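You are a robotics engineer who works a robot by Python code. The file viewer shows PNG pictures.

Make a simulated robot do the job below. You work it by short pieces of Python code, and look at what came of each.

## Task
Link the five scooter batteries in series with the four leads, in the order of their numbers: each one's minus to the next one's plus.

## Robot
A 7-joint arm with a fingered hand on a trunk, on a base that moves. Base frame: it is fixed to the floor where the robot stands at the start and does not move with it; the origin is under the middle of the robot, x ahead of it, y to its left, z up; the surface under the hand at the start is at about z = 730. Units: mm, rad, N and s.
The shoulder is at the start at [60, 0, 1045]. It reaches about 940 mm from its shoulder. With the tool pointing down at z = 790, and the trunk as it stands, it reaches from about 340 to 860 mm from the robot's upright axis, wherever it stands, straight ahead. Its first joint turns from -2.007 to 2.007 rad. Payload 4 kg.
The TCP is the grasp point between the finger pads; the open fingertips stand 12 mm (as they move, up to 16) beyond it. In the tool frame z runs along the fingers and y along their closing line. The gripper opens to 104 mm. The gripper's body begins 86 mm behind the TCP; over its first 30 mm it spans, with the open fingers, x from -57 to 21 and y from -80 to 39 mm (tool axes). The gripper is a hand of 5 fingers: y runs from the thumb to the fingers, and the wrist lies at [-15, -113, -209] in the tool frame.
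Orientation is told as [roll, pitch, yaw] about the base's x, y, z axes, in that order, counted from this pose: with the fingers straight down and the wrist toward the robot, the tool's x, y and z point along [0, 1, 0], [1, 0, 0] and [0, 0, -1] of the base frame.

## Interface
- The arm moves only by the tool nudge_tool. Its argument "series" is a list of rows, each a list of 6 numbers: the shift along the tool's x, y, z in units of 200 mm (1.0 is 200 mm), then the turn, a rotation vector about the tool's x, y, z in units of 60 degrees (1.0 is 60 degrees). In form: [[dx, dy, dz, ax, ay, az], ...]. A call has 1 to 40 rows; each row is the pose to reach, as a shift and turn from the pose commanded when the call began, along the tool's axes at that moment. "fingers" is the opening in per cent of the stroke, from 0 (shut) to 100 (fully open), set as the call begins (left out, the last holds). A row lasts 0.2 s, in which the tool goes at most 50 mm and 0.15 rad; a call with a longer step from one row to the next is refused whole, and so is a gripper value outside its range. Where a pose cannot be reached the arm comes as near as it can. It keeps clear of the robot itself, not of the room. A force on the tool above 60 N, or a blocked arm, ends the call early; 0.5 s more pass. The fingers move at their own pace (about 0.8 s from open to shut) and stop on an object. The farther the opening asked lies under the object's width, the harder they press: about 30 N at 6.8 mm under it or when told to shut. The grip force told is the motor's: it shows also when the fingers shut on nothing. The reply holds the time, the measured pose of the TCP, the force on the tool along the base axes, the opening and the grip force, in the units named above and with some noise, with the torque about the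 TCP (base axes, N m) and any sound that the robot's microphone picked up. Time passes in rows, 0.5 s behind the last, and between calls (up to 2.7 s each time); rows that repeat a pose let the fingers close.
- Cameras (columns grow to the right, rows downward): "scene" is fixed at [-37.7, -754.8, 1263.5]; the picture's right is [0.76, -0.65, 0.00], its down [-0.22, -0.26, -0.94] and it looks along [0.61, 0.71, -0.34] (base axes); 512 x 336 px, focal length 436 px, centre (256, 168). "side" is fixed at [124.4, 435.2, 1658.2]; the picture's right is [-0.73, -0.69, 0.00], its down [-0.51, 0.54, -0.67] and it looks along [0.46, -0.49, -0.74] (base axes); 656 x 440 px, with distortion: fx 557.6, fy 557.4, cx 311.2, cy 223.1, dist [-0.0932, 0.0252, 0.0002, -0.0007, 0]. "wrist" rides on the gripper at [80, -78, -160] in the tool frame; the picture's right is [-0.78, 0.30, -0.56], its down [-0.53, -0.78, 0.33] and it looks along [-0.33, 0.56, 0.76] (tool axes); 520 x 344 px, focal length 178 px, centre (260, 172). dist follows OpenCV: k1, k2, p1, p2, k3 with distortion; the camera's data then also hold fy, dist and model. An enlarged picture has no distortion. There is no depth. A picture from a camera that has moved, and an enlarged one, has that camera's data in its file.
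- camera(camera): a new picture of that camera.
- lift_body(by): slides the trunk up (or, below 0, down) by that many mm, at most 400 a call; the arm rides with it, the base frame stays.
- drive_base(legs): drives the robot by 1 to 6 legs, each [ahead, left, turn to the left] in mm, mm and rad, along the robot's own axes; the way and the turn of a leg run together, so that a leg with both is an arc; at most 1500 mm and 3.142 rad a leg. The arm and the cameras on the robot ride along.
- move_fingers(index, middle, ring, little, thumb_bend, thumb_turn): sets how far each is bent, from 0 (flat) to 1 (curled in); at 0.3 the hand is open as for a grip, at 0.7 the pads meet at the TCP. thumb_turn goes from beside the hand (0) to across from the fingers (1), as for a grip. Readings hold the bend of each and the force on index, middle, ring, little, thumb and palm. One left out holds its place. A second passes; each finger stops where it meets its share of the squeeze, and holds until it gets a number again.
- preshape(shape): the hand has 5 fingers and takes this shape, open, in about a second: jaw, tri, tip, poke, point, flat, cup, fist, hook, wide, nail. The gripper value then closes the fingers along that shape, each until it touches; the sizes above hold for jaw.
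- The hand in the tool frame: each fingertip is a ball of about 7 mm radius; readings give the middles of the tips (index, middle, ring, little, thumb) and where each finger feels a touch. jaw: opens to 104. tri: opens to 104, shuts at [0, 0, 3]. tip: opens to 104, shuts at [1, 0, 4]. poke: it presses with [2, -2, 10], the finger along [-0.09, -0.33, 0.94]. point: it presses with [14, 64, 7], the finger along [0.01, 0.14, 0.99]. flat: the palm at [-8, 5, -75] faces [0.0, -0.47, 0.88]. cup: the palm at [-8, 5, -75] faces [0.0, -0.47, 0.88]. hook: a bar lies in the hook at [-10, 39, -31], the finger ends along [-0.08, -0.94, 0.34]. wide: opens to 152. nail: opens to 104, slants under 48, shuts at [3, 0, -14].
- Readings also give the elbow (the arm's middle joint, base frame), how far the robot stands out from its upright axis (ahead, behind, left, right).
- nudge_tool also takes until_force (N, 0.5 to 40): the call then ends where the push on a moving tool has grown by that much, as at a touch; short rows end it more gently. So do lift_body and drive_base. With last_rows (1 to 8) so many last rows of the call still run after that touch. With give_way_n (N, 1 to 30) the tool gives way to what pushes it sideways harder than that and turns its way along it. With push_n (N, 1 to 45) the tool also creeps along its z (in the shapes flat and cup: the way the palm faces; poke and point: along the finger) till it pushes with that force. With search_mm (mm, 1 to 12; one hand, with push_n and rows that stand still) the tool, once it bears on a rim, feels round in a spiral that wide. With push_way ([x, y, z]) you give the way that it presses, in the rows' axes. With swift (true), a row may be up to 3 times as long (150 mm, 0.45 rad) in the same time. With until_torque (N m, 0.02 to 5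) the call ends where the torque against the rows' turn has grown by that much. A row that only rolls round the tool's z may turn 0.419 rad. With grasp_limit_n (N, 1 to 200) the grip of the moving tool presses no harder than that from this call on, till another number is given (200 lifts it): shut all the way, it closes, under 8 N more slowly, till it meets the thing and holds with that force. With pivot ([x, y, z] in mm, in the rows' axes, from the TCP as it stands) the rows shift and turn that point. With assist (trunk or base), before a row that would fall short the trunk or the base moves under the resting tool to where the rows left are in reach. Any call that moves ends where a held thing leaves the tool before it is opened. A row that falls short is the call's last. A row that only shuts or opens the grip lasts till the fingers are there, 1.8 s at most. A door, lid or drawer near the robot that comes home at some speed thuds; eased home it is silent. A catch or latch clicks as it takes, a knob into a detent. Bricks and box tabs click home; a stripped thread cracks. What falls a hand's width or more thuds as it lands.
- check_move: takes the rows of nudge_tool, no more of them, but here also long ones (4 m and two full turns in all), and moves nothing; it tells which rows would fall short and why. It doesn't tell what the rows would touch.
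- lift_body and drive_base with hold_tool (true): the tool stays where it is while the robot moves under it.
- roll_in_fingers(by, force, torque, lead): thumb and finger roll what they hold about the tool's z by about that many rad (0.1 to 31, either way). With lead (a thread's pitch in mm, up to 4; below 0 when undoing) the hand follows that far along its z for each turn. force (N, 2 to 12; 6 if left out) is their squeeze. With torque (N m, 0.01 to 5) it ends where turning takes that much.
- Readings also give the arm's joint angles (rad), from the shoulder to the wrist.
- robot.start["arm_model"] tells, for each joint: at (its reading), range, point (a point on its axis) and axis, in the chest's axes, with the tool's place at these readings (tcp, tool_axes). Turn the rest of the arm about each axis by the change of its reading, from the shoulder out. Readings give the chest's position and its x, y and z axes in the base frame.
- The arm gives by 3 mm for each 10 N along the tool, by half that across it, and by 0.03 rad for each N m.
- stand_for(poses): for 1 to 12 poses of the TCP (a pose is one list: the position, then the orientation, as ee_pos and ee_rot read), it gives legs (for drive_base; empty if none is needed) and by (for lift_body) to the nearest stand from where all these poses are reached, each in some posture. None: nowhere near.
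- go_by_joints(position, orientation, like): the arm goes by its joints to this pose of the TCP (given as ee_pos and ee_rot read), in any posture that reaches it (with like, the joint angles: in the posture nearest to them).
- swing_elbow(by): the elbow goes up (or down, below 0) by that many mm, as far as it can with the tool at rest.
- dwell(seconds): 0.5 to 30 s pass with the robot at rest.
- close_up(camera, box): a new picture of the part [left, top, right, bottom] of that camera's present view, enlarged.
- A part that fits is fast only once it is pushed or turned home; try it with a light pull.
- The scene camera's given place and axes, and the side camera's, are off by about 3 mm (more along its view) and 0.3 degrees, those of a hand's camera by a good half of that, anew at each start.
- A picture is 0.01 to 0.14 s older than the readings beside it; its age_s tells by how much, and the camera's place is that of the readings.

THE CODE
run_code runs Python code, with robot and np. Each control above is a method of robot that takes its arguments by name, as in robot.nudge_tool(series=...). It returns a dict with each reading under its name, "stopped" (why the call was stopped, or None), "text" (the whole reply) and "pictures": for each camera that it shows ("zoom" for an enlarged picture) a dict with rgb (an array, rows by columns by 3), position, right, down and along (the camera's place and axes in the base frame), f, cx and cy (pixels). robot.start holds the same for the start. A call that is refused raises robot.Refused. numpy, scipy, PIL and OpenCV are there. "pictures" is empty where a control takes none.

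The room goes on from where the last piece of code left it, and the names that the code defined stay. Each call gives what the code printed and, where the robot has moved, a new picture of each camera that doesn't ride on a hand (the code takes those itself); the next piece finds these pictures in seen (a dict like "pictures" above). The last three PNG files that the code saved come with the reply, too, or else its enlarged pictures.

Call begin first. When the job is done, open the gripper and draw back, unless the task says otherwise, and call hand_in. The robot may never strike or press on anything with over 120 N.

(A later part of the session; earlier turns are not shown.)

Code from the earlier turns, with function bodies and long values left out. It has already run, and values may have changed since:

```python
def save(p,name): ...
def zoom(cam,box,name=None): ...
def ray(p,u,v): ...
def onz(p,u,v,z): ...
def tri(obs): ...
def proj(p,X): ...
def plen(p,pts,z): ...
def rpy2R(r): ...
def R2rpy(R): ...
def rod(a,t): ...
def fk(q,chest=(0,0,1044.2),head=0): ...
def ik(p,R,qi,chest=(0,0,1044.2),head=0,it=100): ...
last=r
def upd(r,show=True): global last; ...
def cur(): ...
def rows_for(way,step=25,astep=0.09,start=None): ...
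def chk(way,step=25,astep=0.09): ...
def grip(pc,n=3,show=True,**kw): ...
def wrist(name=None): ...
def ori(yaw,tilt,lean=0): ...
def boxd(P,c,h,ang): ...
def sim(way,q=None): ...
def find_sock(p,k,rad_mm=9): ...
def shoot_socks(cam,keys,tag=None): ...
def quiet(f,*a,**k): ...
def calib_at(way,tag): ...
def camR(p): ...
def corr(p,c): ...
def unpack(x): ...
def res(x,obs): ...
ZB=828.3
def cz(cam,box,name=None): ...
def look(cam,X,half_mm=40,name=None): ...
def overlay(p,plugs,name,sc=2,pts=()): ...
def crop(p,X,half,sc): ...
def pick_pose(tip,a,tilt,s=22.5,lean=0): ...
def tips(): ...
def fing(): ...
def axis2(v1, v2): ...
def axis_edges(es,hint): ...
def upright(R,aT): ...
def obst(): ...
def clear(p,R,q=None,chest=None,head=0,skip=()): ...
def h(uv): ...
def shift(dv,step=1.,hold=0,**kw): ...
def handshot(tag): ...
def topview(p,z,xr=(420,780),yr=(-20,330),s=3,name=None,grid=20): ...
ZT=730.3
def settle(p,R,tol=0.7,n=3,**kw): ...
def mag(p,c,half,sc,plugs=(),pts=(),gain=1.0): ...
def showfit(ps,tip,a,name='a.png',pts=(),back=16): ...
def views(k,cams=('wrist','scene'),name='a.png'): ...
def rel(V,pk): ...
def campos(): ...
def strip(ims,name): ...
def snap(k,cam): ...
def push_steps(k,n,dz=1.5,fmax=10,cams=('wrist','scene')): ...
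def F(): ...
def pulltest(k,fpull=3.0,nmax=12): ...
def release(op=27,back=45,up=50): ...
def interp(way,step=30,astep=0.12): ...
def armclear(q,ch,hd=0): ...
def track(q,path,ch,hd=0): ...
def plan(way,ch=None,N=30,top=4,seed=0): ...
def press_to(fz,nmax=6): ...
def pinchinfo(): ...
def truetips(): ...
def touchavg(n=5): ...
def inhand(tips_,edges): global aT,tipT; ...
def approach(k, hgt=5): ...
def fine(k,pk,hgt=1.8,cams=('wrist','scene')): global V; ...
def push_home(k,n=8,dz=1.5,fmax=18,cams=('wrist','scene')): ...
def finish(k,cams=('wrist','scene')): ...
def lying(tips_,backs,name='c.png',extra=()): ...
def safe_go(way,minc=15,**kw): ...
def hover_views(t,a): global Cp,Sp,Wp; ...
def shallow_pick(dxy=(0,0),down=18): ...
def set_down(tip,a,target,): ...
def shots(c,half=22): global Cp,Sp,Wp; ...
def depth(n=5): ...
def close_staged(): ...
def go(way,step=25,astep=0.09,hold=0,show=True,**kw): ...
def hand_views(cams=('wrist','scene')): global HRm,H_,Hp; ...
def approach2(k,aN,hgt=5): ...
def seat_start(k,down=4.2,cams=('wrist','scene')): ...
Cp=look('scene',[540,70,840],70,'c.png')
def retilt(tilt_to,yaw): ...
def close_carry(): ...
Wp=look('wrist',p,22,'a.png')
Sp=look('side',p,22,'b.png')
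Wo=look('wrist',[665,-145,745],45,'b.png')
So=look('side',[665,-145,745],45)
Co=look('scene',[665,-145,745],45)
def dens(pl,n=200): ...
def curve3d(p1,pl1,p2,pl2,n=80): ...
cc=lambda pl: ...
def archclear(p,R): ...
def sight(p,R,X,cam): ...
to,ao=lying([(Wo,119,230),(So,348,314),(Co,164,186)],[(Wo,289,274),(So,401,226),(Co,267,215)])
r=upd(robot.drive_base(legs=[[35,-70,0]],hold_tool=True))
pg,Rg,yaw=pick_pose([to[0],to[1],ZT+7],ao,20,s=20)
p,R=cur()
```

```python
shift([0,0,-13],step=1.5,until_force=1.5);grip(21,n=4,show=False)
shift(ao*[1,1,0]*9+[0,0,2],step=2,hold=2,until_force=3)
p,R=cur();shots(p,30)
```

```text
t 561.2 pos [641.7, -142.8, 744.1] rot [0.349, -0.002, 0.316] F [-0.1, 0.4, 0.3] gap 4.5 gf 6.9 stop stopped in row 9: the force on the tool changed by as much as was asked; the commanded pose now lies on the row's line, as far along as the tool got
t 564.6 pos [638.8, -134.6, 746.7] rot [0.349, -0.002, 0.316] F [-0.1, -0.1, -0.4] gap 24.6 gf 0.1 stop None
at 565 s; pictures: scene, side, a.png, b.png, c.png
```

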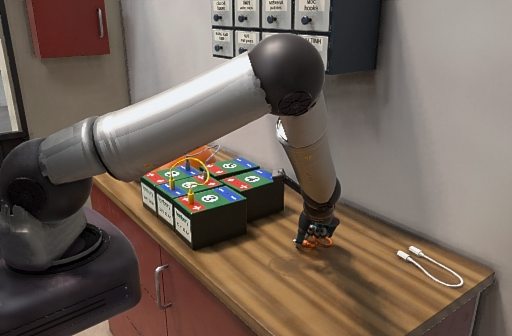

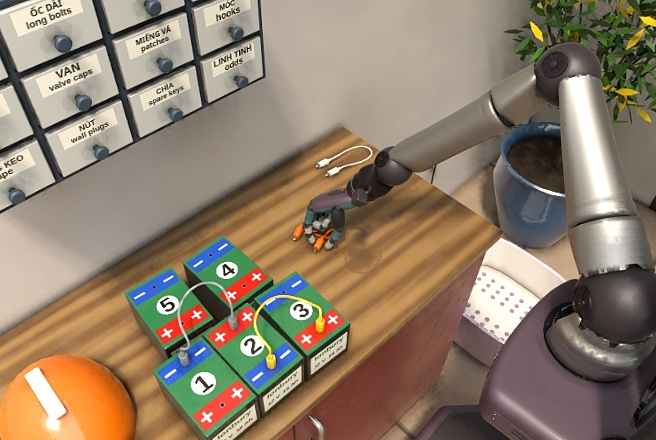

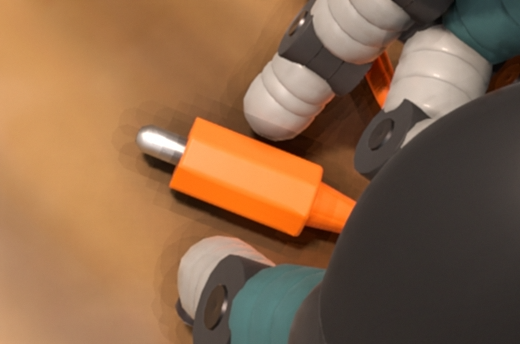

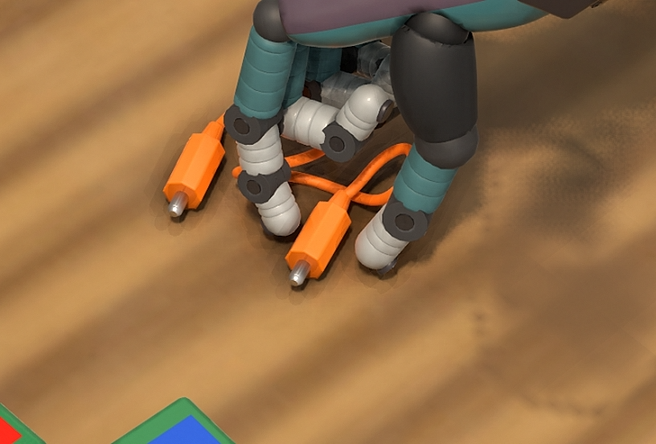

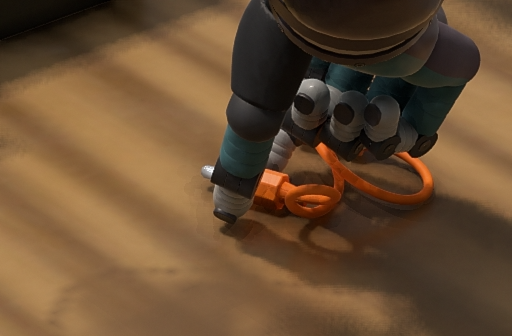

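```python
def shallow_pick(dxy=(0,0),down=18,lim=12):
    shift([dxy[0],dxy[1],-down],step=2,until_force=2.5);press_to(3.5)
    grip(0,n=6,grasp_limit_n=lim,show=False);pinchinfo()
    shift([0,0,12],step=2,hold=2,show=False);pinchinfo()
    assert last['finger forces'][0]>2 and last['touch'][0][1]-last['touch'][4][1]>12.5
shallow_pick((1.0,0.3),down=8)
p,R=cur();look('wrist',p,30,'a.png')
safe_go([(p+[0,0,110],R)],step=5,hold=1);pinchinfo();look('scene',p+[0,0,60],100,'b.png');
```

```text
t 566.0 pos [639.3, -135.6, 742.7] rot [0.349, 0.0, 0.316] F [-0.1, -0.3, 3.0] gap 23.7 gf 0.1 stop stopped in row 4: the force on the tool changed by as much as was asked; the commanded pose now lies on the row's line, as far along as the tool got
press [-0.04 -1.13  3.13] [639.7, -135.6, 742.5] [0.1, 0.1, 0.1, 0.0, 3.2, 0.0] [None, None, None, None, [-6.4, -20.7, 10.2]]
gap 9.7 gf 11.7 ff [11.3, 0.0, 0.0, 0.1, 11.5, 0.0] tips [0.5, 10.3, 3.7] [0.9, -12.8, 3.6] touch [[-0.1, 7.1, 4.9], None, None, None, [0.8, -7.9, 2.6]] F [-0.78, -0.53, 3.1]
gap 11.2 gf 5.8 ff [4.8, 0.0, 0.1, 0.0, 4.9, 0.1] tips [0.4, 12.7, 3.6] [-0.6, -12.8, 2.7] touch [[-0.2, 6.4, 4.5], None, None, None, [0.2, -7.6, 3.4]] F [-0.18, 0.1, -0.11]
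sim: clear (55.0, 'table') err 0.0 q [ 0.77  0.86  0.76  1.69  0.19  0.36 -0.69]
t 577.5 pos [638.4, -135.5, 863.4] rot [0.349, -0.002, 0.316] F [0.3, -0.2, -0.5] gap 11.7 gf 5.8 stop None
gap 11.7 gf 5.8 ff [4.6, 0.0, 0.0, 0.1, 4.8, 0.0] tips [0.6, 11.0, 4.0] [0.7, -14.3, 2.9] touch [[0.9, 6.8, 4.8], None, None, None, [1.8, -7.9, 4.6]] F None
at 577 s; pictures: scene, side, a.png, b.png
```

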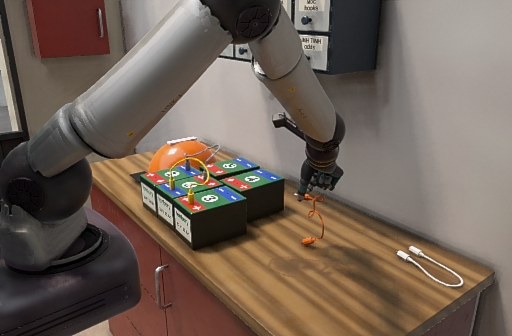

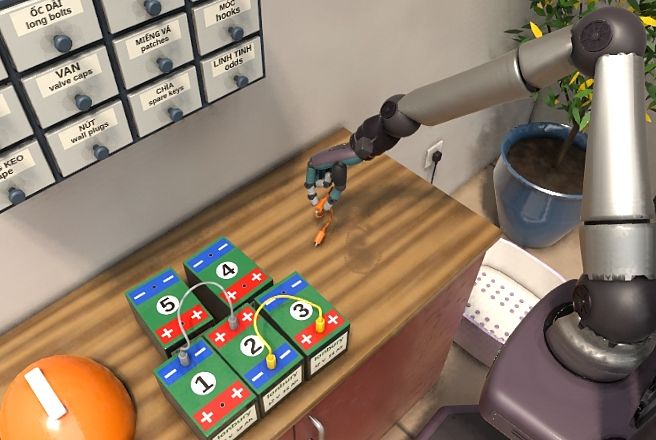

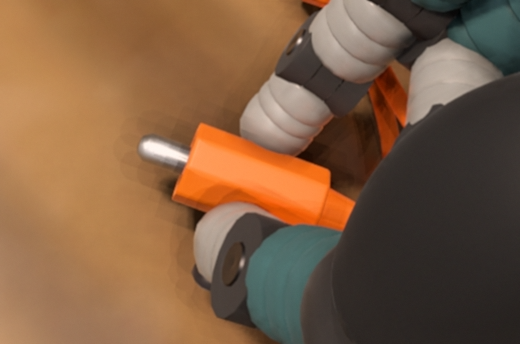

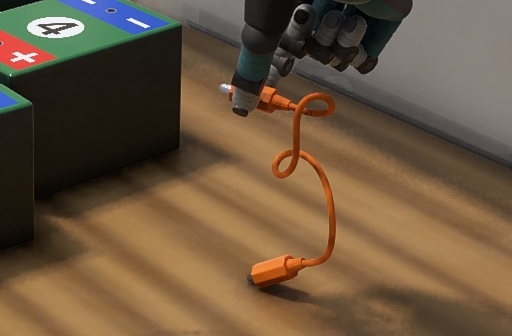

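```python
safe_go([([610,-150,1010],ori(10,10))],step=4,hold=2);upd(robot.dwell(seconds=4),False);pinchinfo();look('scene',[610,-160,890],150,'a.png');look('side',[610,-160,890],120,'b.png');
```

```text
sim: clear (84.4, 'cab') err 0.0 q [ 0.75  0.35  0.7   1.78  0.21  0.52 -0.42]
t 586.6 pos [611.6, -150.9, 1010.7] rot [0.176, 0.008, 0.178] F [-0.3, -0.5, -0.3] gap 10.2 gf 5.9 stop None
gap 10.3 gf 5.6 ff [4.5, 0.0, 0.0, 0.1, 4.3, 0.0] tips [0.6, 11.0, 4.0] [0.2, -13.9, 3.1] touch [[0.3, 5.9, 5.0], None, None, None, [0.6, -7.4, 5.4]] F [-0.12, 0.01, -0.17]
at 591 s; pictures: scene, side, a.png, b.png
```

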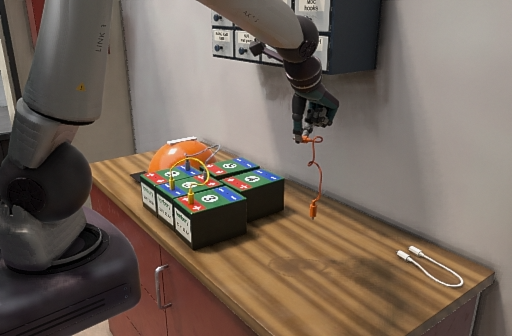

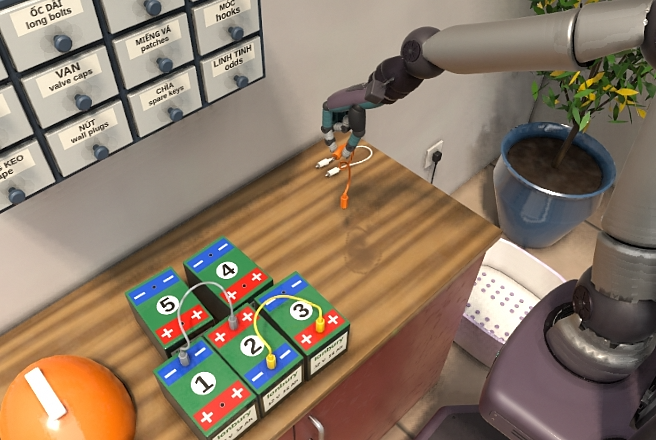

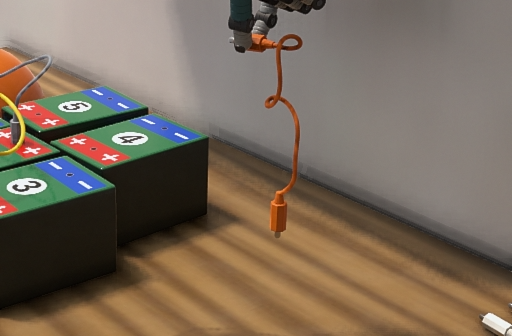

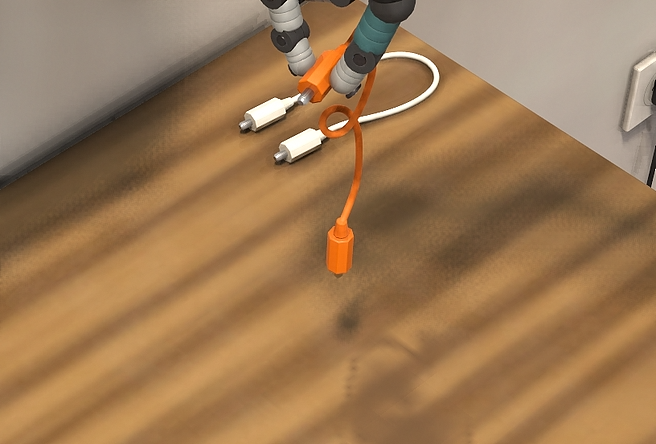

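```python
p,R=cur();Ca=look('scene',p+[0,-20,-35],50,'a.png');Sa=look('side',p+[0,-20,-35],40,'b.png');Wa=look('wrist',p+[0,-20,-90],90,'c.png')
```

```text
at 591 s; pictures: a.png, b.png, c.png
```

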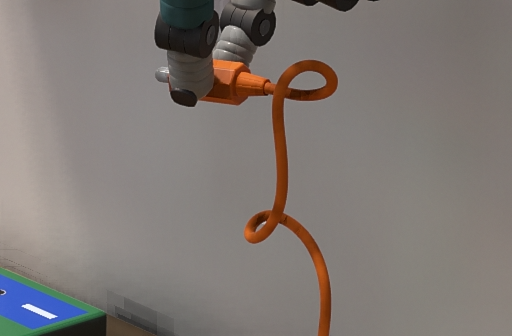

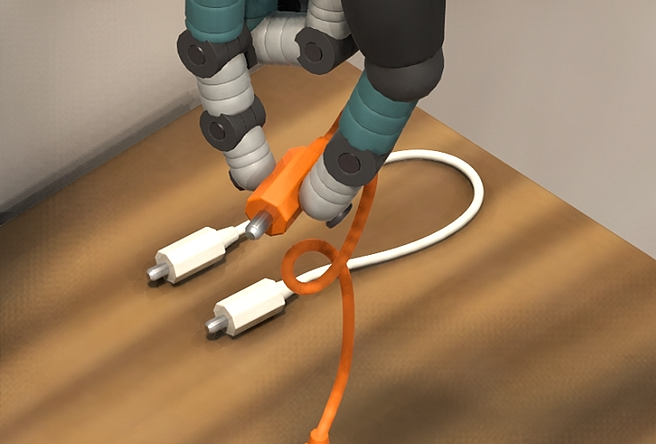

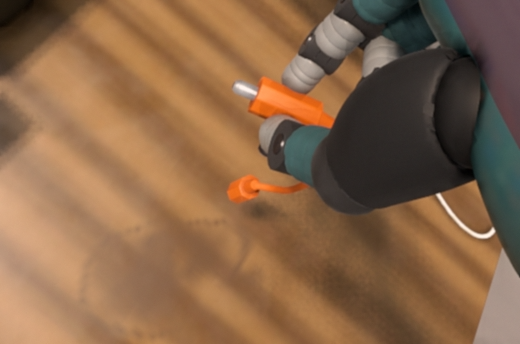

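```python
Cb=look('scene',p+[0,-20,-150],40);Sb=look('side',p+[0,-20,-150],40)
def blob_tip(v,col='orange'):
    im=v['rgb'].astype(int);m=(im[...,0]>120)&(im[...,0]>2.1*im[...,1])&(im[...,2]<60);ys,xs=np.nonzero(m);i=ys>ys.max()-4;return xs[i].mean(),ys.max()
print(blob_tip(Cb),blob_tip(Sb));Bt,e=tri([(Cb,*blob_tip(Cb)),(Sb,*blob_tip(Sb))]);off=Bt-p-[0,0,7];print(Bt,e,off)
Rs=ori(-5,20)
T=np.array([662,82,ZB]);p0=T-off;print(p0)
way=[([615,-100,p0[2]+25],ori(0,15)),(p0+[0,0,20],Rs)]
way2=[(p0+[0,0,0],Rs),(p0+[12,10,-25],Rs),([700,125,915],Rs),([722,141,870],Rs),([725,143,853],Rs)]
o=plan([cur()]+way+way2,N=0);sim(way+way2)
```

```text
(np.float64(283.1818181818182), np.int64(245)) (np.float64(330.51020408163265), np.int64(262))
[ 615.94 -180.12  831.95] [0.22, 0.22] [   5.34  -29.92 -186.35]
[ 656.66  111.92 1014.65]
current posture True 19 / 19 margin 0.58 clear 95 jump 0.19 [-0.37  0.89  0.06  1.36 -0.44  0.19  1.  ]
0 margin 0.58 clear 95 jump 0.19 [ 0.74  0.36  0.69  1.76  0.2   0.53 -0.41] [-0.37  0.89  0.06  1.36 -0.44  0.19  1.  ]
sim: clear (30.1, 'bat4') err 0.0001 q [-0.37  0.89  0.06  1.36 -0.44  0.19  1.  ]
at 591 s; pictures: 1136_zoom.png, 1138_zoom.png
```

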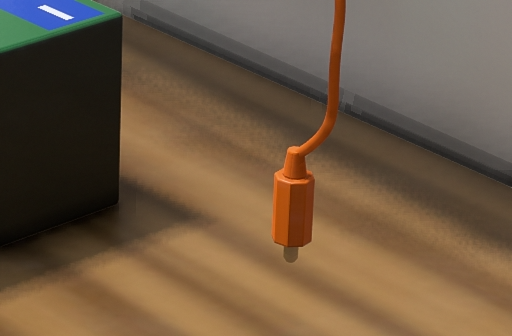

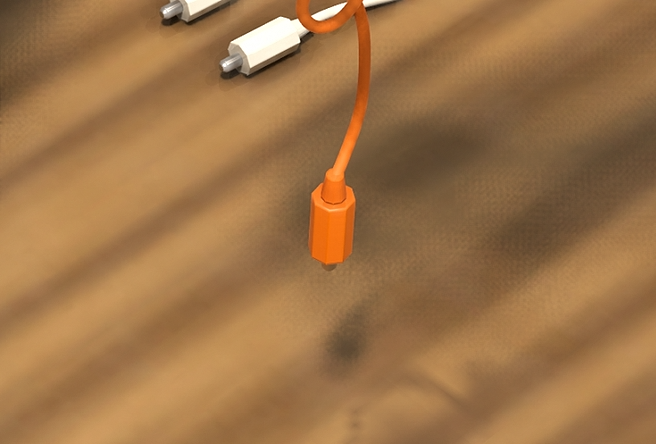

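```python
safe_go(way,step=7,hold=2);upd(robot.dwell(seconds=2),False)
safe_go(way2[:3],step=5,hold=1);pinchinfo();look('side',[690,100,850],70,'a.png');look('scene',[690,100,860],70,'b.png');
```

```text
sim: clear (37.0, 'cab') err 0.0001 q [-0.22  0.44  0.24  1.54 -0.33  0.47  0.85]
t 599.5 pos [657.3, 112.2, 1032.4] rot [0.346, -0.008, -0.092] F [0.0, -0.7, -0.1] gap 10.3 gf 6.0 stop None
sim: clear (43.5, 'cab') err 0.0 q [-0.32  0.71  0.1   1.48 -0.39  0.25  0.93]
t 608.0 pos [699.6, 125.3, 916.1] rot [0.353, 0.006, -0.084] F [0.0, -0.1, -0.6] gap 10.5 gf 5.4 stop None
gap 10.5 gf 5.4 ff [4.4, 0.0, 0.0, 0.1, 4.3, 0.0] tips [0.6, 11.0, 4.0] [0.7, -12.4, 2.7] touch [[0.7, 5.8, 4.2], None, None, None, [0.0, -8.7, 4.9]] F None
at 608 s; pictures: scene, side, a.png, b.png
```

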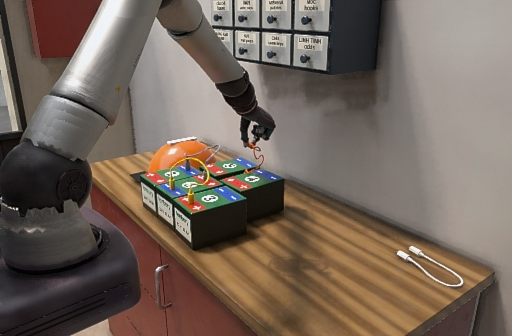

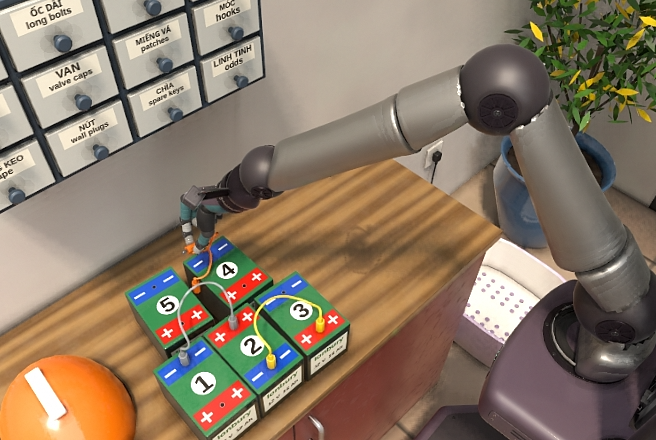

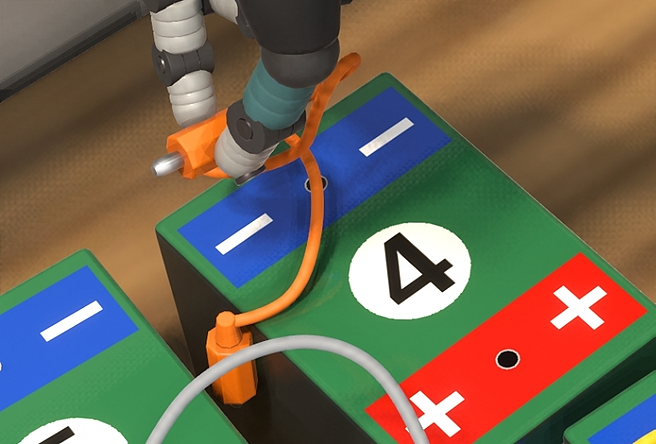

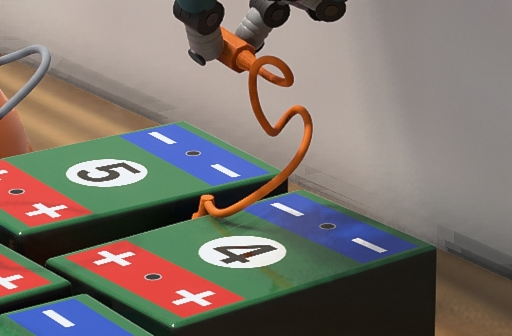

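```python
safe_go([([725,141,875],Rs),([728,143,853],Rs)],step=4,hold=2,until_force=2);pinchinfo()
shots([722,140,842],35)
```

```text
sim: clear (30.1, 'bat4') err 0.0 q [-0.38  0.89  0.04  1.35 -0.37  0.19  0.94]
t 612.4 pos [727.8, 143.2, 852.7] rot [0.347, -0.001, -0.082] F [-0.1, 0.4, 0.1] gap 10.5 gf 5.9 stop None
gap 10.5 gf 5.9 ff [4.3, 0.0, 0.0, 0.0, 4.3, 0.0] tips [0.6, 11.0, 4.0] [0.7, -12.4, 2.7] touch [[-0.1, 6.1, 4.6], None, None, None, [-0.4, -8.7, 4.8]] F [0.03, 0.02, -0.21]
at 612 s; pictures: scene, side, a.png, b.png, c.png
```

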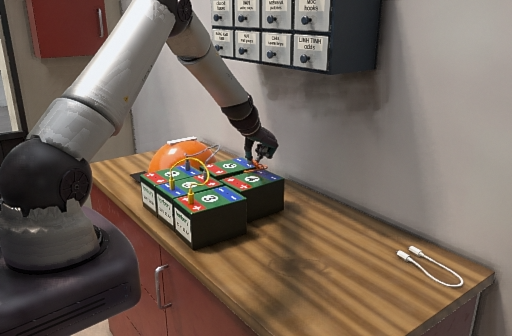

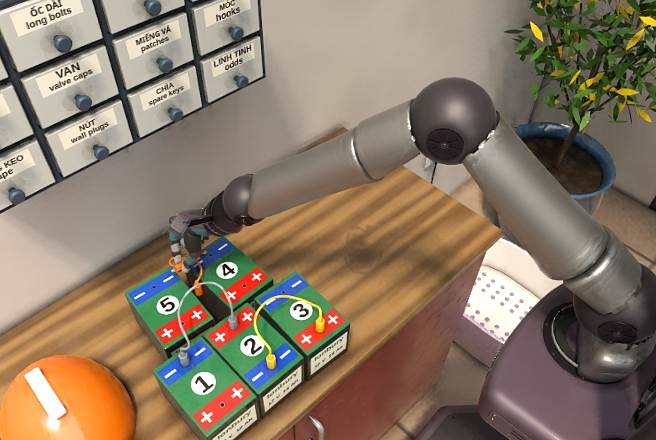

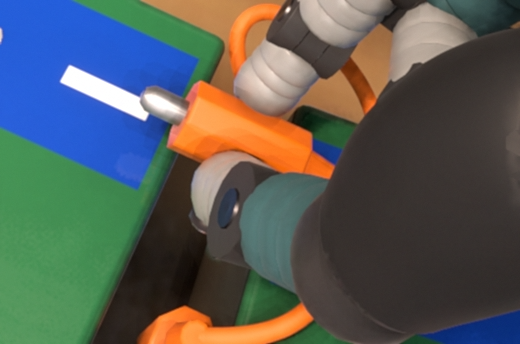

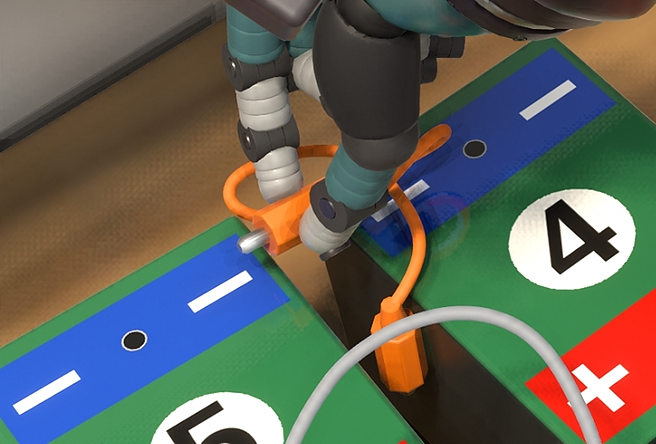

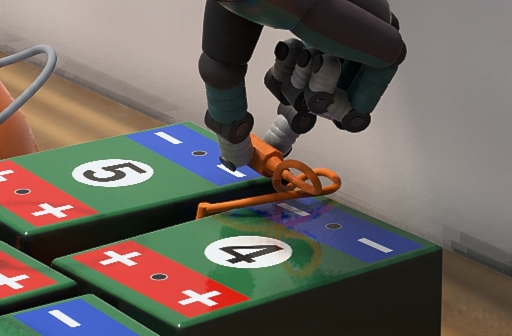

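```python
tip,e=tri([(Wp,142,95),(Sp,240,246)]);print(tip,e)
a=axis_edges([(Wp,(197,81),(312,133)),(Sp,(240,246),(300,213))],np.array([0,1,0]));print(a,tip-a*22.5)
showfit([Wp,Sp,Cp],tip,a,'a.png',back=22)
def gap45(x):
    y4=86.8+49.04-(x-671.2)*0.0384;y5=210.8-49.4-(x-688.9)*0.125;return y4,y5
print(gap45(725),gap45(730))
```

```text
[726.5  168.03 851.69] [0.1, 0.1]
axis [0.07 0.99 0.11] sv [1.4  0.17]
[0.07 0.99 0.11] [724.99 145.71 849.3 ]
(133.77408, 156.8875) (133.58208000000002, 156.2625)
at 612 s; pictures: a.png
```

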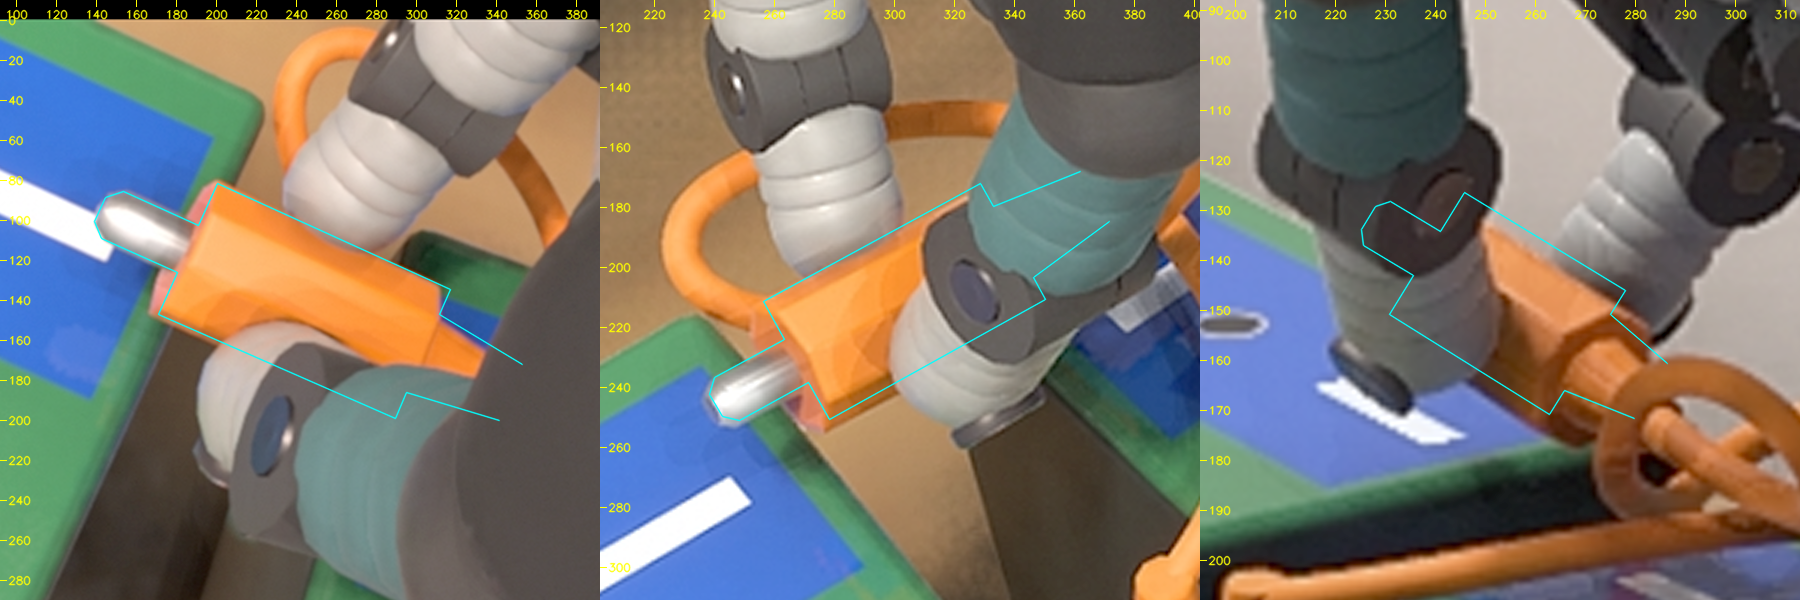

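```python
shift([4,-0.7,-7],step=2,hold=1,until_force=2)
shift([0,0,-9],step=1,until_force=2);pinchinfo();print(F(),truetips())
shots([728,143,838],25)
```

```text
t 614.4 pos [730.7, 142.7, 846.5] rot [0.346, 0.001, -0.082] F [-0.1, 0.9, 1.8] gap 10.8 gf 6.3 stop stopped in row 6: the force on the tool changed by as much as was asked; the commanded pose now lies on the row's line, as far along as the tool got
t 616.6 pos [731.7, 144.1, 842.4] rot [0.346, 0.001, -0.082] F [-0.2, 1.2, 1.3] gap 11.6 gf 6.7 stop stopped in row 7: the force on the tool changed by as much as was asked; the commanded pose now lies on the row's line, as far along as the tool got
gap 11.6 gf 6.7 ff [5.6, 0.0, 0.1, 0.0, 5.8, 0.0] tips [0.6, 9.5, 3.4] [0.0, -13.6, 3.1] touch [[0.2, 5.9, 6.0], None, None, None, [-0.4, -7.8, 4.7]] F None
[0.02 0.29 1.06] [array([740.57, 145.71, 837.82]), array([719.08, 146.8 , 837.88])]
at 617 s; pictures: scene, side, a.png, b.png, c.png
```

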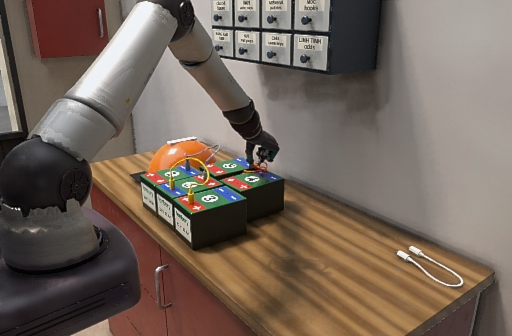

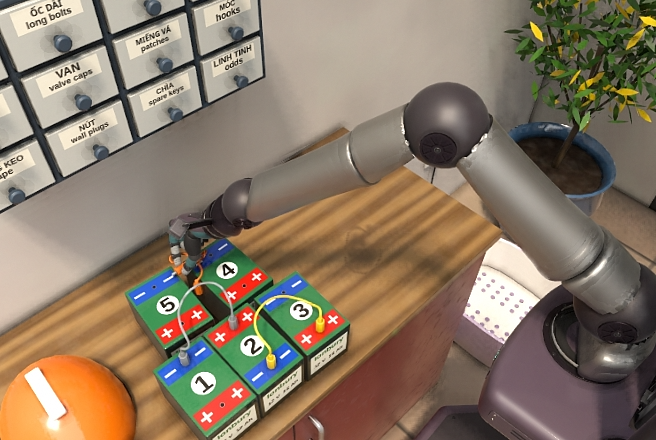

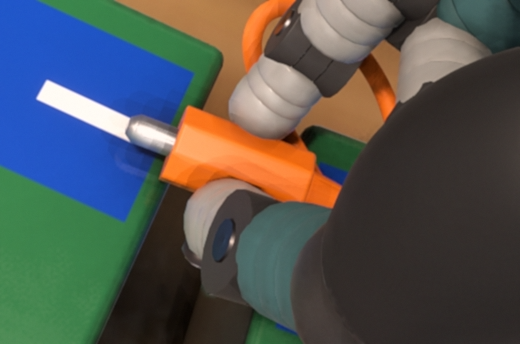

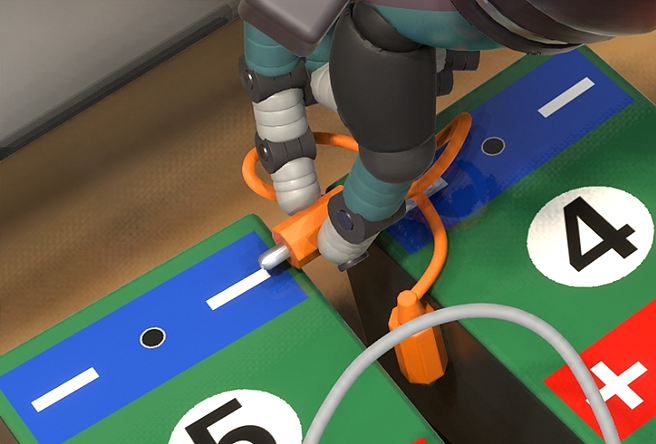

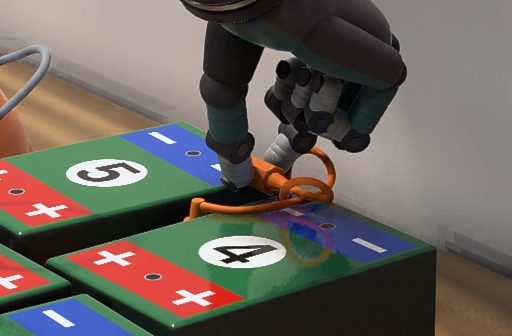

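```python
tip,e=tri([(Wp,127,128),(Sp,261,264)]);bk,e2=tri([(Cp,283,181),(Wp,356,207)]);print(tip,e,bk,e2,np.linalg.norm(tip-bk))
a=(tip-bk)/np.linalg.norm(tip-bk);showfit([Wp,Sp,Cp],tip,a,'c.png',back=22);p,R=cur();print(a,R.T@a,tip-a*22.5)
grip(0,n=4,grasp_limit_n=3,show=False);pinchinfo()
ims=[]
for i in range(3):
    shift([0,0,-1.5],step=0.75,hold=3,until_force=5,show=False);print(last['ee_pos'],last['stopped']);depth(3);print(last['finger forces']);ims.append(look('wrist',[728,143,838],25)['rgb'])
strip(ims,'a.png');look('side',[728,143,838],25,'b.png');
```

```text
[727.38 168.8  841.01] [0.08, 0.08] [727.78 123.83 838.03] [0.19, 0.19] 45.06912285701884
[-0.01  1.    0.07] [ 0.96 -0.09  0.27] [727.58 146.35 839.52]
gap 11.8 gf 2.9 ff [2.6, 0.0, 0.1, 0.1, 2.5, 0.1] tips [1.4, 11.0, 2.0] [0.9, -14.3, 3.2] touch [[0.0, 5.7, 4.7], None, None, None, [-0.8, -7.5, 5.1]] F [0.17, 0.19, 0.73]
[731.8, 144.0, 842.1] None
touch [[-0.1, 6.0, 4.8], [0.1, -7.9, 4.7]] u 3.9 gap 12.3 gf 3.1 F [-0.44, -0.1, 2.67]
[3.1, 0.0, 0.0, 0.0, 3.2, 0.1]
[732.0, 142.0, 841.3] None
touch [[0.3, 6.2, 5.1], [1.0, -8.0, 4.9]] u 3.72 gap 12.1 gf 2.7 F [0.39, 0.9, 4.43]
[3.7, 0.1, 0.0, 0.1, 3.5, 0.0]
[732.6, 142.5, 840.7] None
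touch [[0.2, 5.9, 4.9], [0.9, -9.1, 5.1]] u 3.79 gap 13.0 gf 2.8 F [-1.3, -0.39, 6.44]
[3.8, 0.0, 0.0, 0.1, 5.0, 0.1]
at 626 s; pictures: scene, side, c.png, a.png, b.png
```

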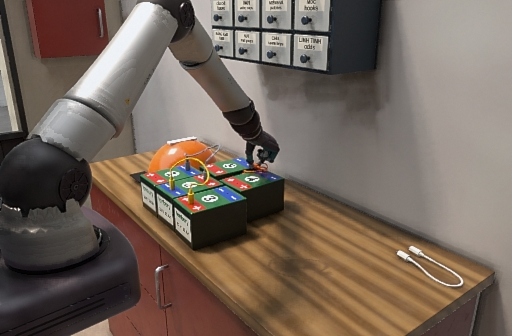

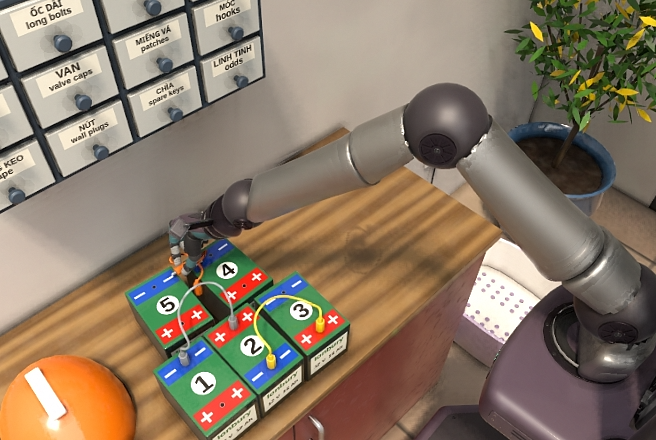

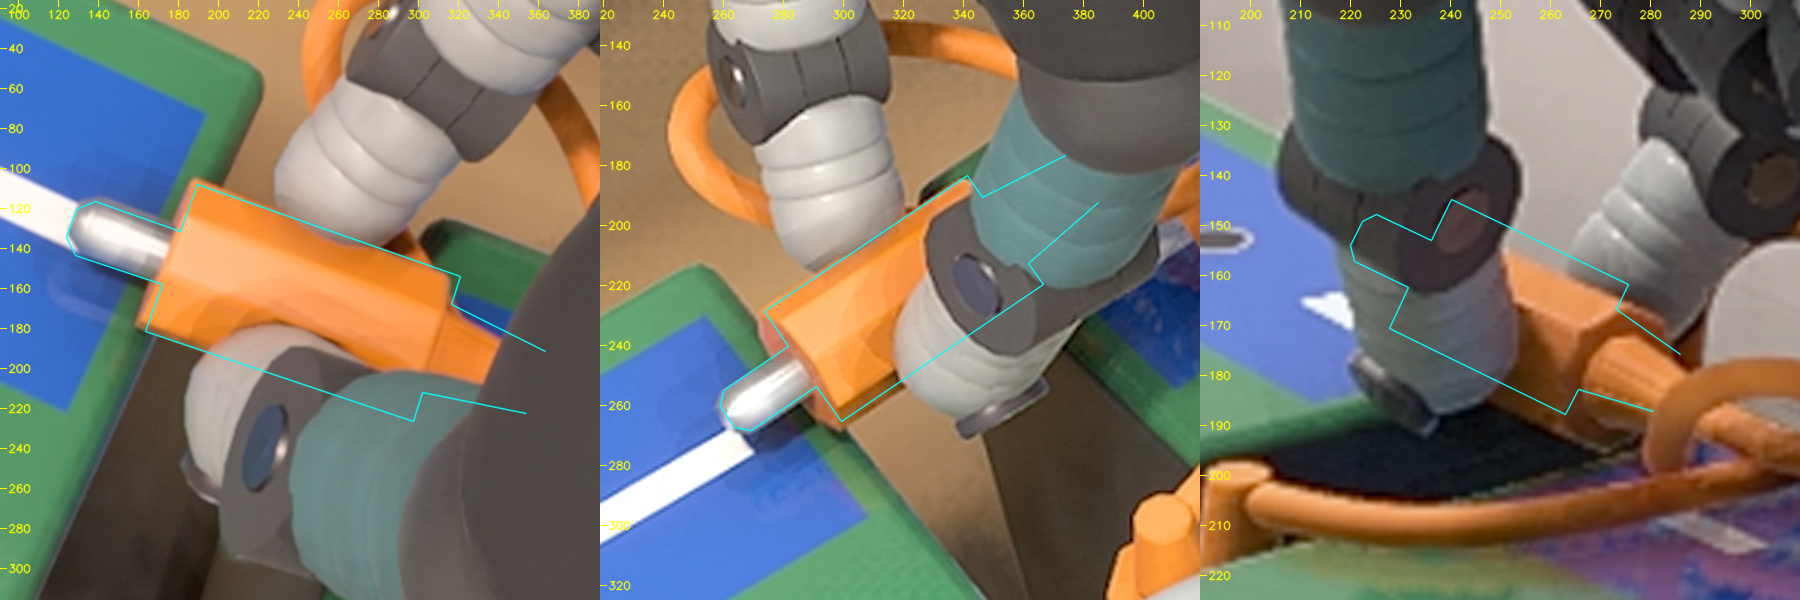

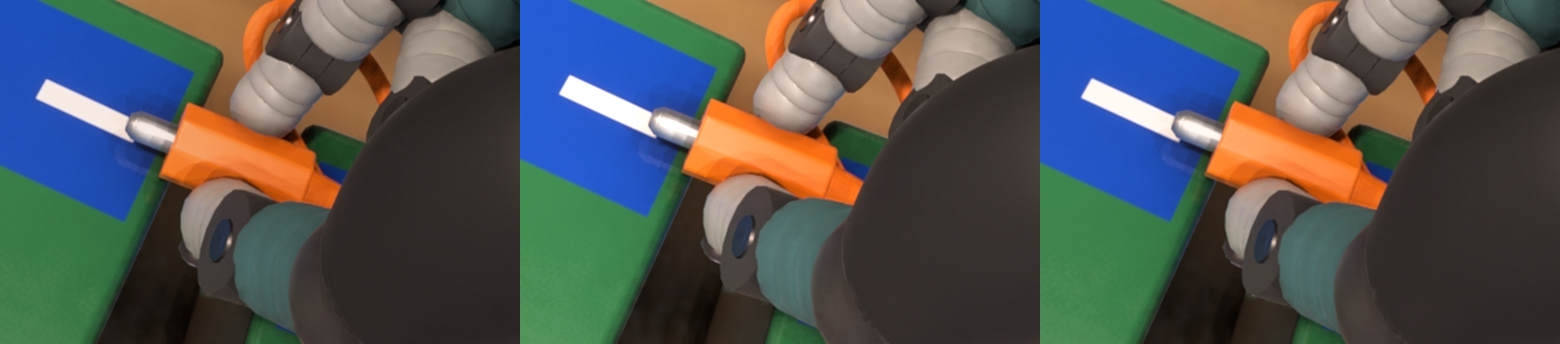

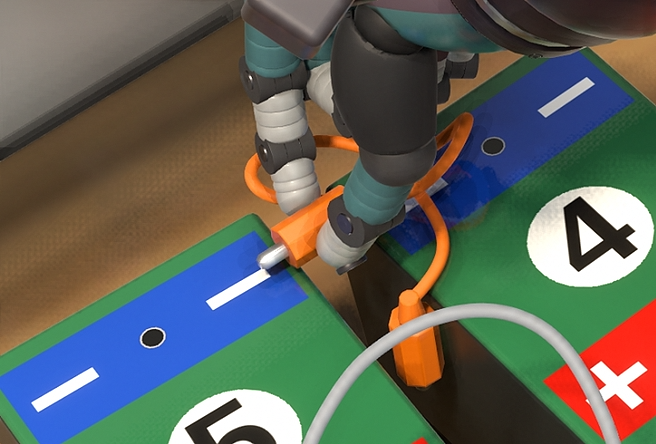

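```python
shift([0,0,3],step=1,hold=1,show=False);grip(0,n=3,grasp_limit_n=12,show=False);pinchinfo()
safe_go([([728,143,865],Rs),([700,150,930],Rs),([672,160,1000],Rs),([660,160,1040],Rs)],step=6,hold=1,until_force=2.5);pinchinfo()
look('scene',[680,140,920],130,'a.png');look('side',[680,140,900],90,'b.png');
```

```text
gap 11.8 gf 11.8 ff [10.2, 0.0, 0.1, 0.1, 10.4, 0.1] tips [1.7, 9.7, 3.0] [1.3, -13.0, 2.1] touch [[1.0, 5.6, 5.0], None, None, None, [0.6, -8.9, 3.9]] F [-0.39, -0.22, 3.21]
sim: clear (36.0, 'cab') err 0.0 q [-0.41  0.49  0.11  1.44 -0.31  0.52  0.91]
t 637.4 pos [659.4, 158.4, 1039.7] rot [0.346, 0.0, -0.083] F [-0.3, 0.4, -0.3] gap 9.8 gf 5.9 stop None
gap 9.8 gf 5.9 ff [3.9, 0.0, 0.0, 0.1, 3.9, 0.1] tips [1.0, 10.9, 4.3] [0.5, -12.9, 2.7] touch [[-0.5, 6.6, 4.9], None, None, None, [-0.1, -6.7, 5.4]] F None
at 639 s; pictures: scene, side, a.png, b.png
```

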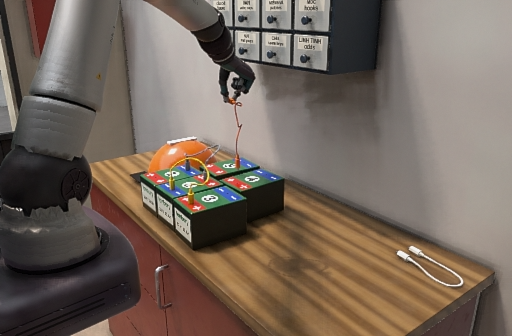

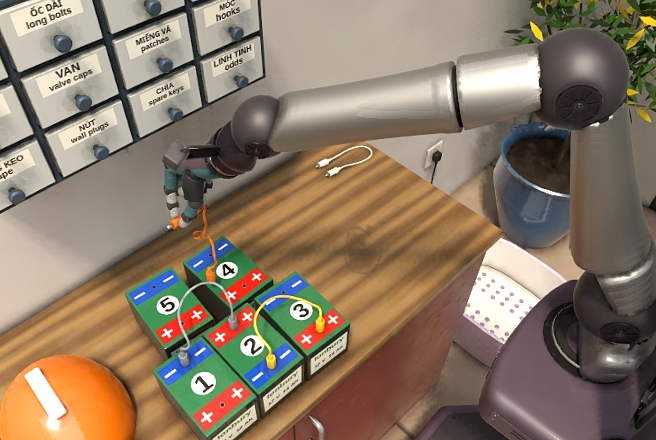

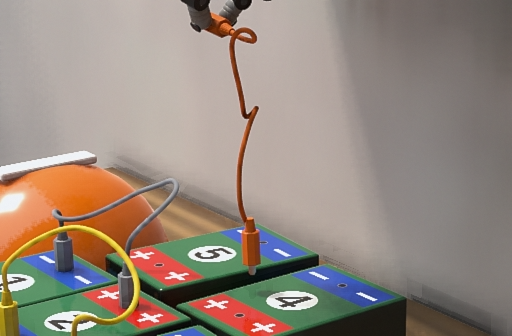

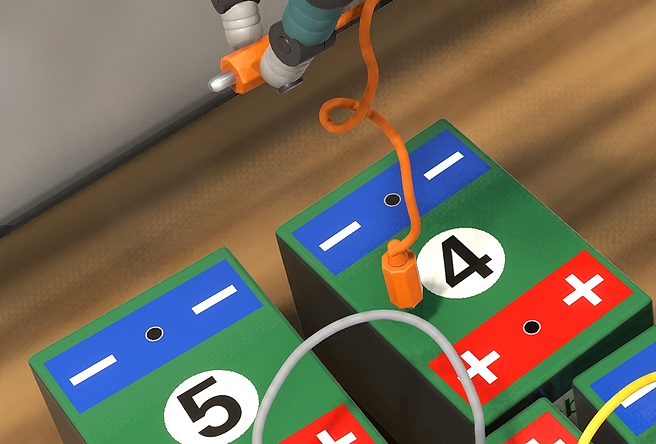

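```python
safe_go([([660,10,1040],Rs),([690,10,985],Rs),([712,20,945],Rs)],step=6,hold=2);upd(robot.dwell(seconds=1),False)
safe_go([([720,70,905],Rs),([726,120,868],Rs),([728,143,853],Rs)],step=4,hold=2,until_force=2.5);pinchinfo()
Wp=look('wrist',[728,143,845],30,'a.png');Sp=look('side',[722,120,842],45,'b.png');Cp=look('scene',[722,90,820],70,'c.png')
```

```text
sim: clear (22.0, 'cab') err 0.0001 q [-0.02  0.63  0.24  1.54 -0.08  0.28  0.44]
t 642.9 pos [659.8, 158.5, 1039.6] rot [0.346, 0.0, -0.083] F [0.1, 0.4, -0.3] gap 0.0 gf 3.7 stop stopped in row 2: the held thing left the tool; the commanded pose is now the measured one
sim: clear (30.1, 'bat4') err 0.0 q [-0.4   0.89  0.    1.35 -0.25  0.18  0.84]
Traceback (most recent call last):
  File "code119", line 3, in <module>
    safe_go([([720,70,905],Rs),([726,120,868],Rs),([728,143,853],Rs)],step=4,hold=2,until_force=2.5);pinchinfo()
    ~~~~~~~^^^^^^^^^^^^^^^^^^^^^^^^^^^^^^^^^^^^^^^^^^^^^^^^^^^^^^^^^^^^^^^^^^^^^^^^^^^^^^^^^^^^^^^^^
  File "code71", line 9, in safe_go
    return go(way,**kw)
  File "code78", line 7, in go
    assert step<45 and astep<0.145
           ^^^^^^^^^^^^^^^^^^^^^^^
AssertionError
at 644 s; pictures: scene, side
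```

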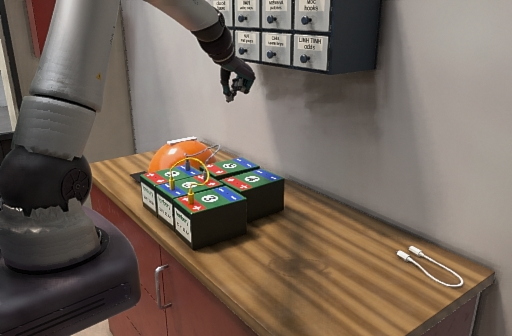

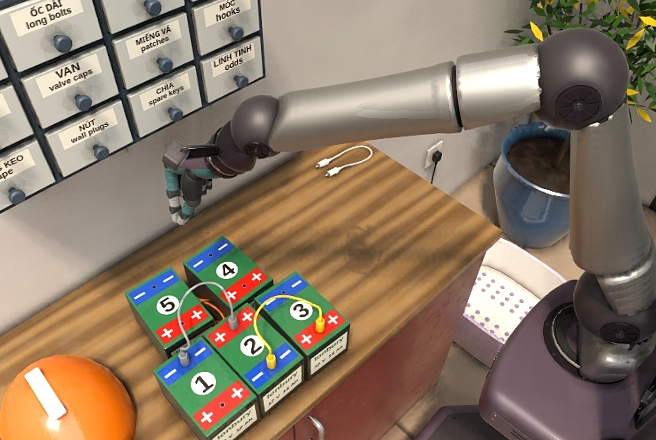

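```python
print(last['text'])
grip(25,n=3,grasp_limit_n=200,show=False)
Sg=look('side',[665,150,790],60,'a.png')
# put the wrist camera over the gap
R=ori(-5,20);cam=np.array([660,150,1060.]);p=cam-R@np.array([80,-78,-160.]);print(p,clear(p,R),archclear(p,R))
```

```text
clock: 644.0
ee_pos: [659.8, 158.4, 1039.8]
ee_rot: [0.346, 0.0, -0.083]
contact_force: [0.0, 0.4, -0.5]
mean force: [0.2, 0.13, 0.12]
torque: [0.03, 0.02, 0.0]
finger_gap: 0.0
finger_force: 11.8
shape: tip
bend: [0.7, 0.99, 1.0, 1.0, 0.7, 1.0]
finger forces: [0.0, 0.0, 0.0, 0.0, 0.0, 0.0]
fingertips: [[3.0, 3.0, 4.0], [-9.2, -2.6, -55.3], [-24.5, -7.0, -62.4], [-35.6, -7.2, -69.0], [-1.3, -5.9, 3.0]]
joint angles: [-0.426, 0.485, 0.089, 1.436, -0.286, 0.52, 0.888]
elbow: [253.2, -80.6, 1352.6]
trunk travel left (down, up): [-623.0, 367.0]
robot x, y, heading: [45.5, -149.6, 0.003]
stands out: [656.0, 276.0, 321.0, 276.0]
chest position: [46.5, -147.7, 1042.2]
chest axes: [[1.0, 0.0, -0.0015], [0.0, 1.0, -0.0014], [0.0015, 0.0014, 1.0]]
[735.92 122.83 882.29] (59.7, 'bat4') {'gray': 80, 'yellow': 142}
at 645 s; pictures: scene, side, a.png
```

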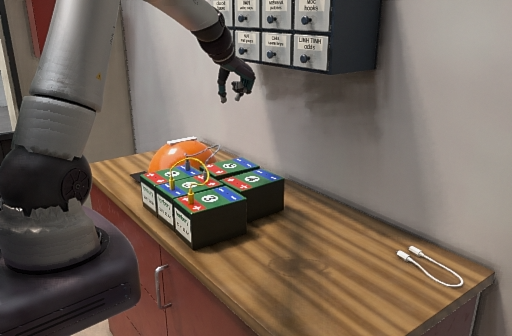

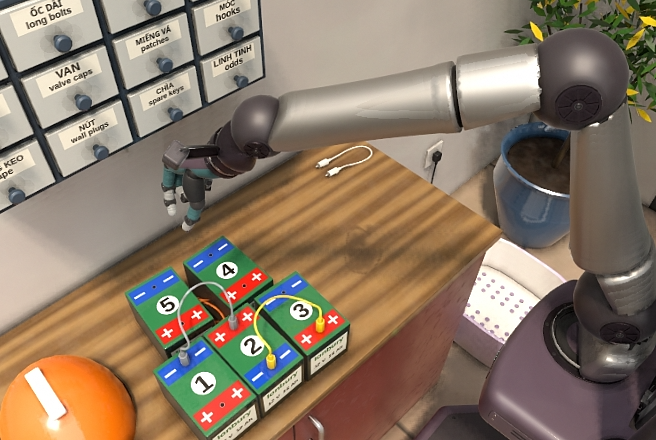

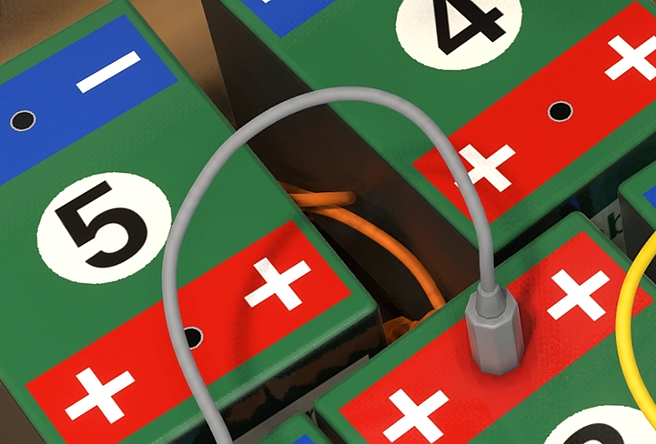

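```python
R=ori(-5,0);G=[]
def cam_over(c,R): return np.array(c,float)-R@np.array([80,-78,-160.])
safe_go([([670,100,960],R),(cam_over([660,151,1030],R),R)],step=12,hold=2)
G.append(look('wrist',[665,151,760],75,'a.png'))
safe_go([(cam_over([715,147,1030],R),R)],step=12,hold=2)
G.append(look('wrist',[665,151,760],75,'b.png'))
```

```text
sim: clear (37.5, 'cab') err 0.0 q [-0.44  0.85 -0.09  1.32 -0.52  0.45  0.9 ]
t 649.9 pos [728.8, 65.5, 870.0] rot [0.001, 0.001, -0.086] F [-0.1, 0.0, -0.3] gap 25.8 gf 0.0 stop None
sim: clear (24.5, 'cab') err 0.0001 q [-0.35  0.97 -0.02  1.07 -0.47  0.55  0.77]
t 651.5 pos [788.2, 59.1, 869.6] rot [0.001, 0.003, -0.086] F [0.3, 0.1, 0.7] gap 25.8 gf 0.1 stop None
at 651 s; pictures: scene, side, a.png, b.png
```

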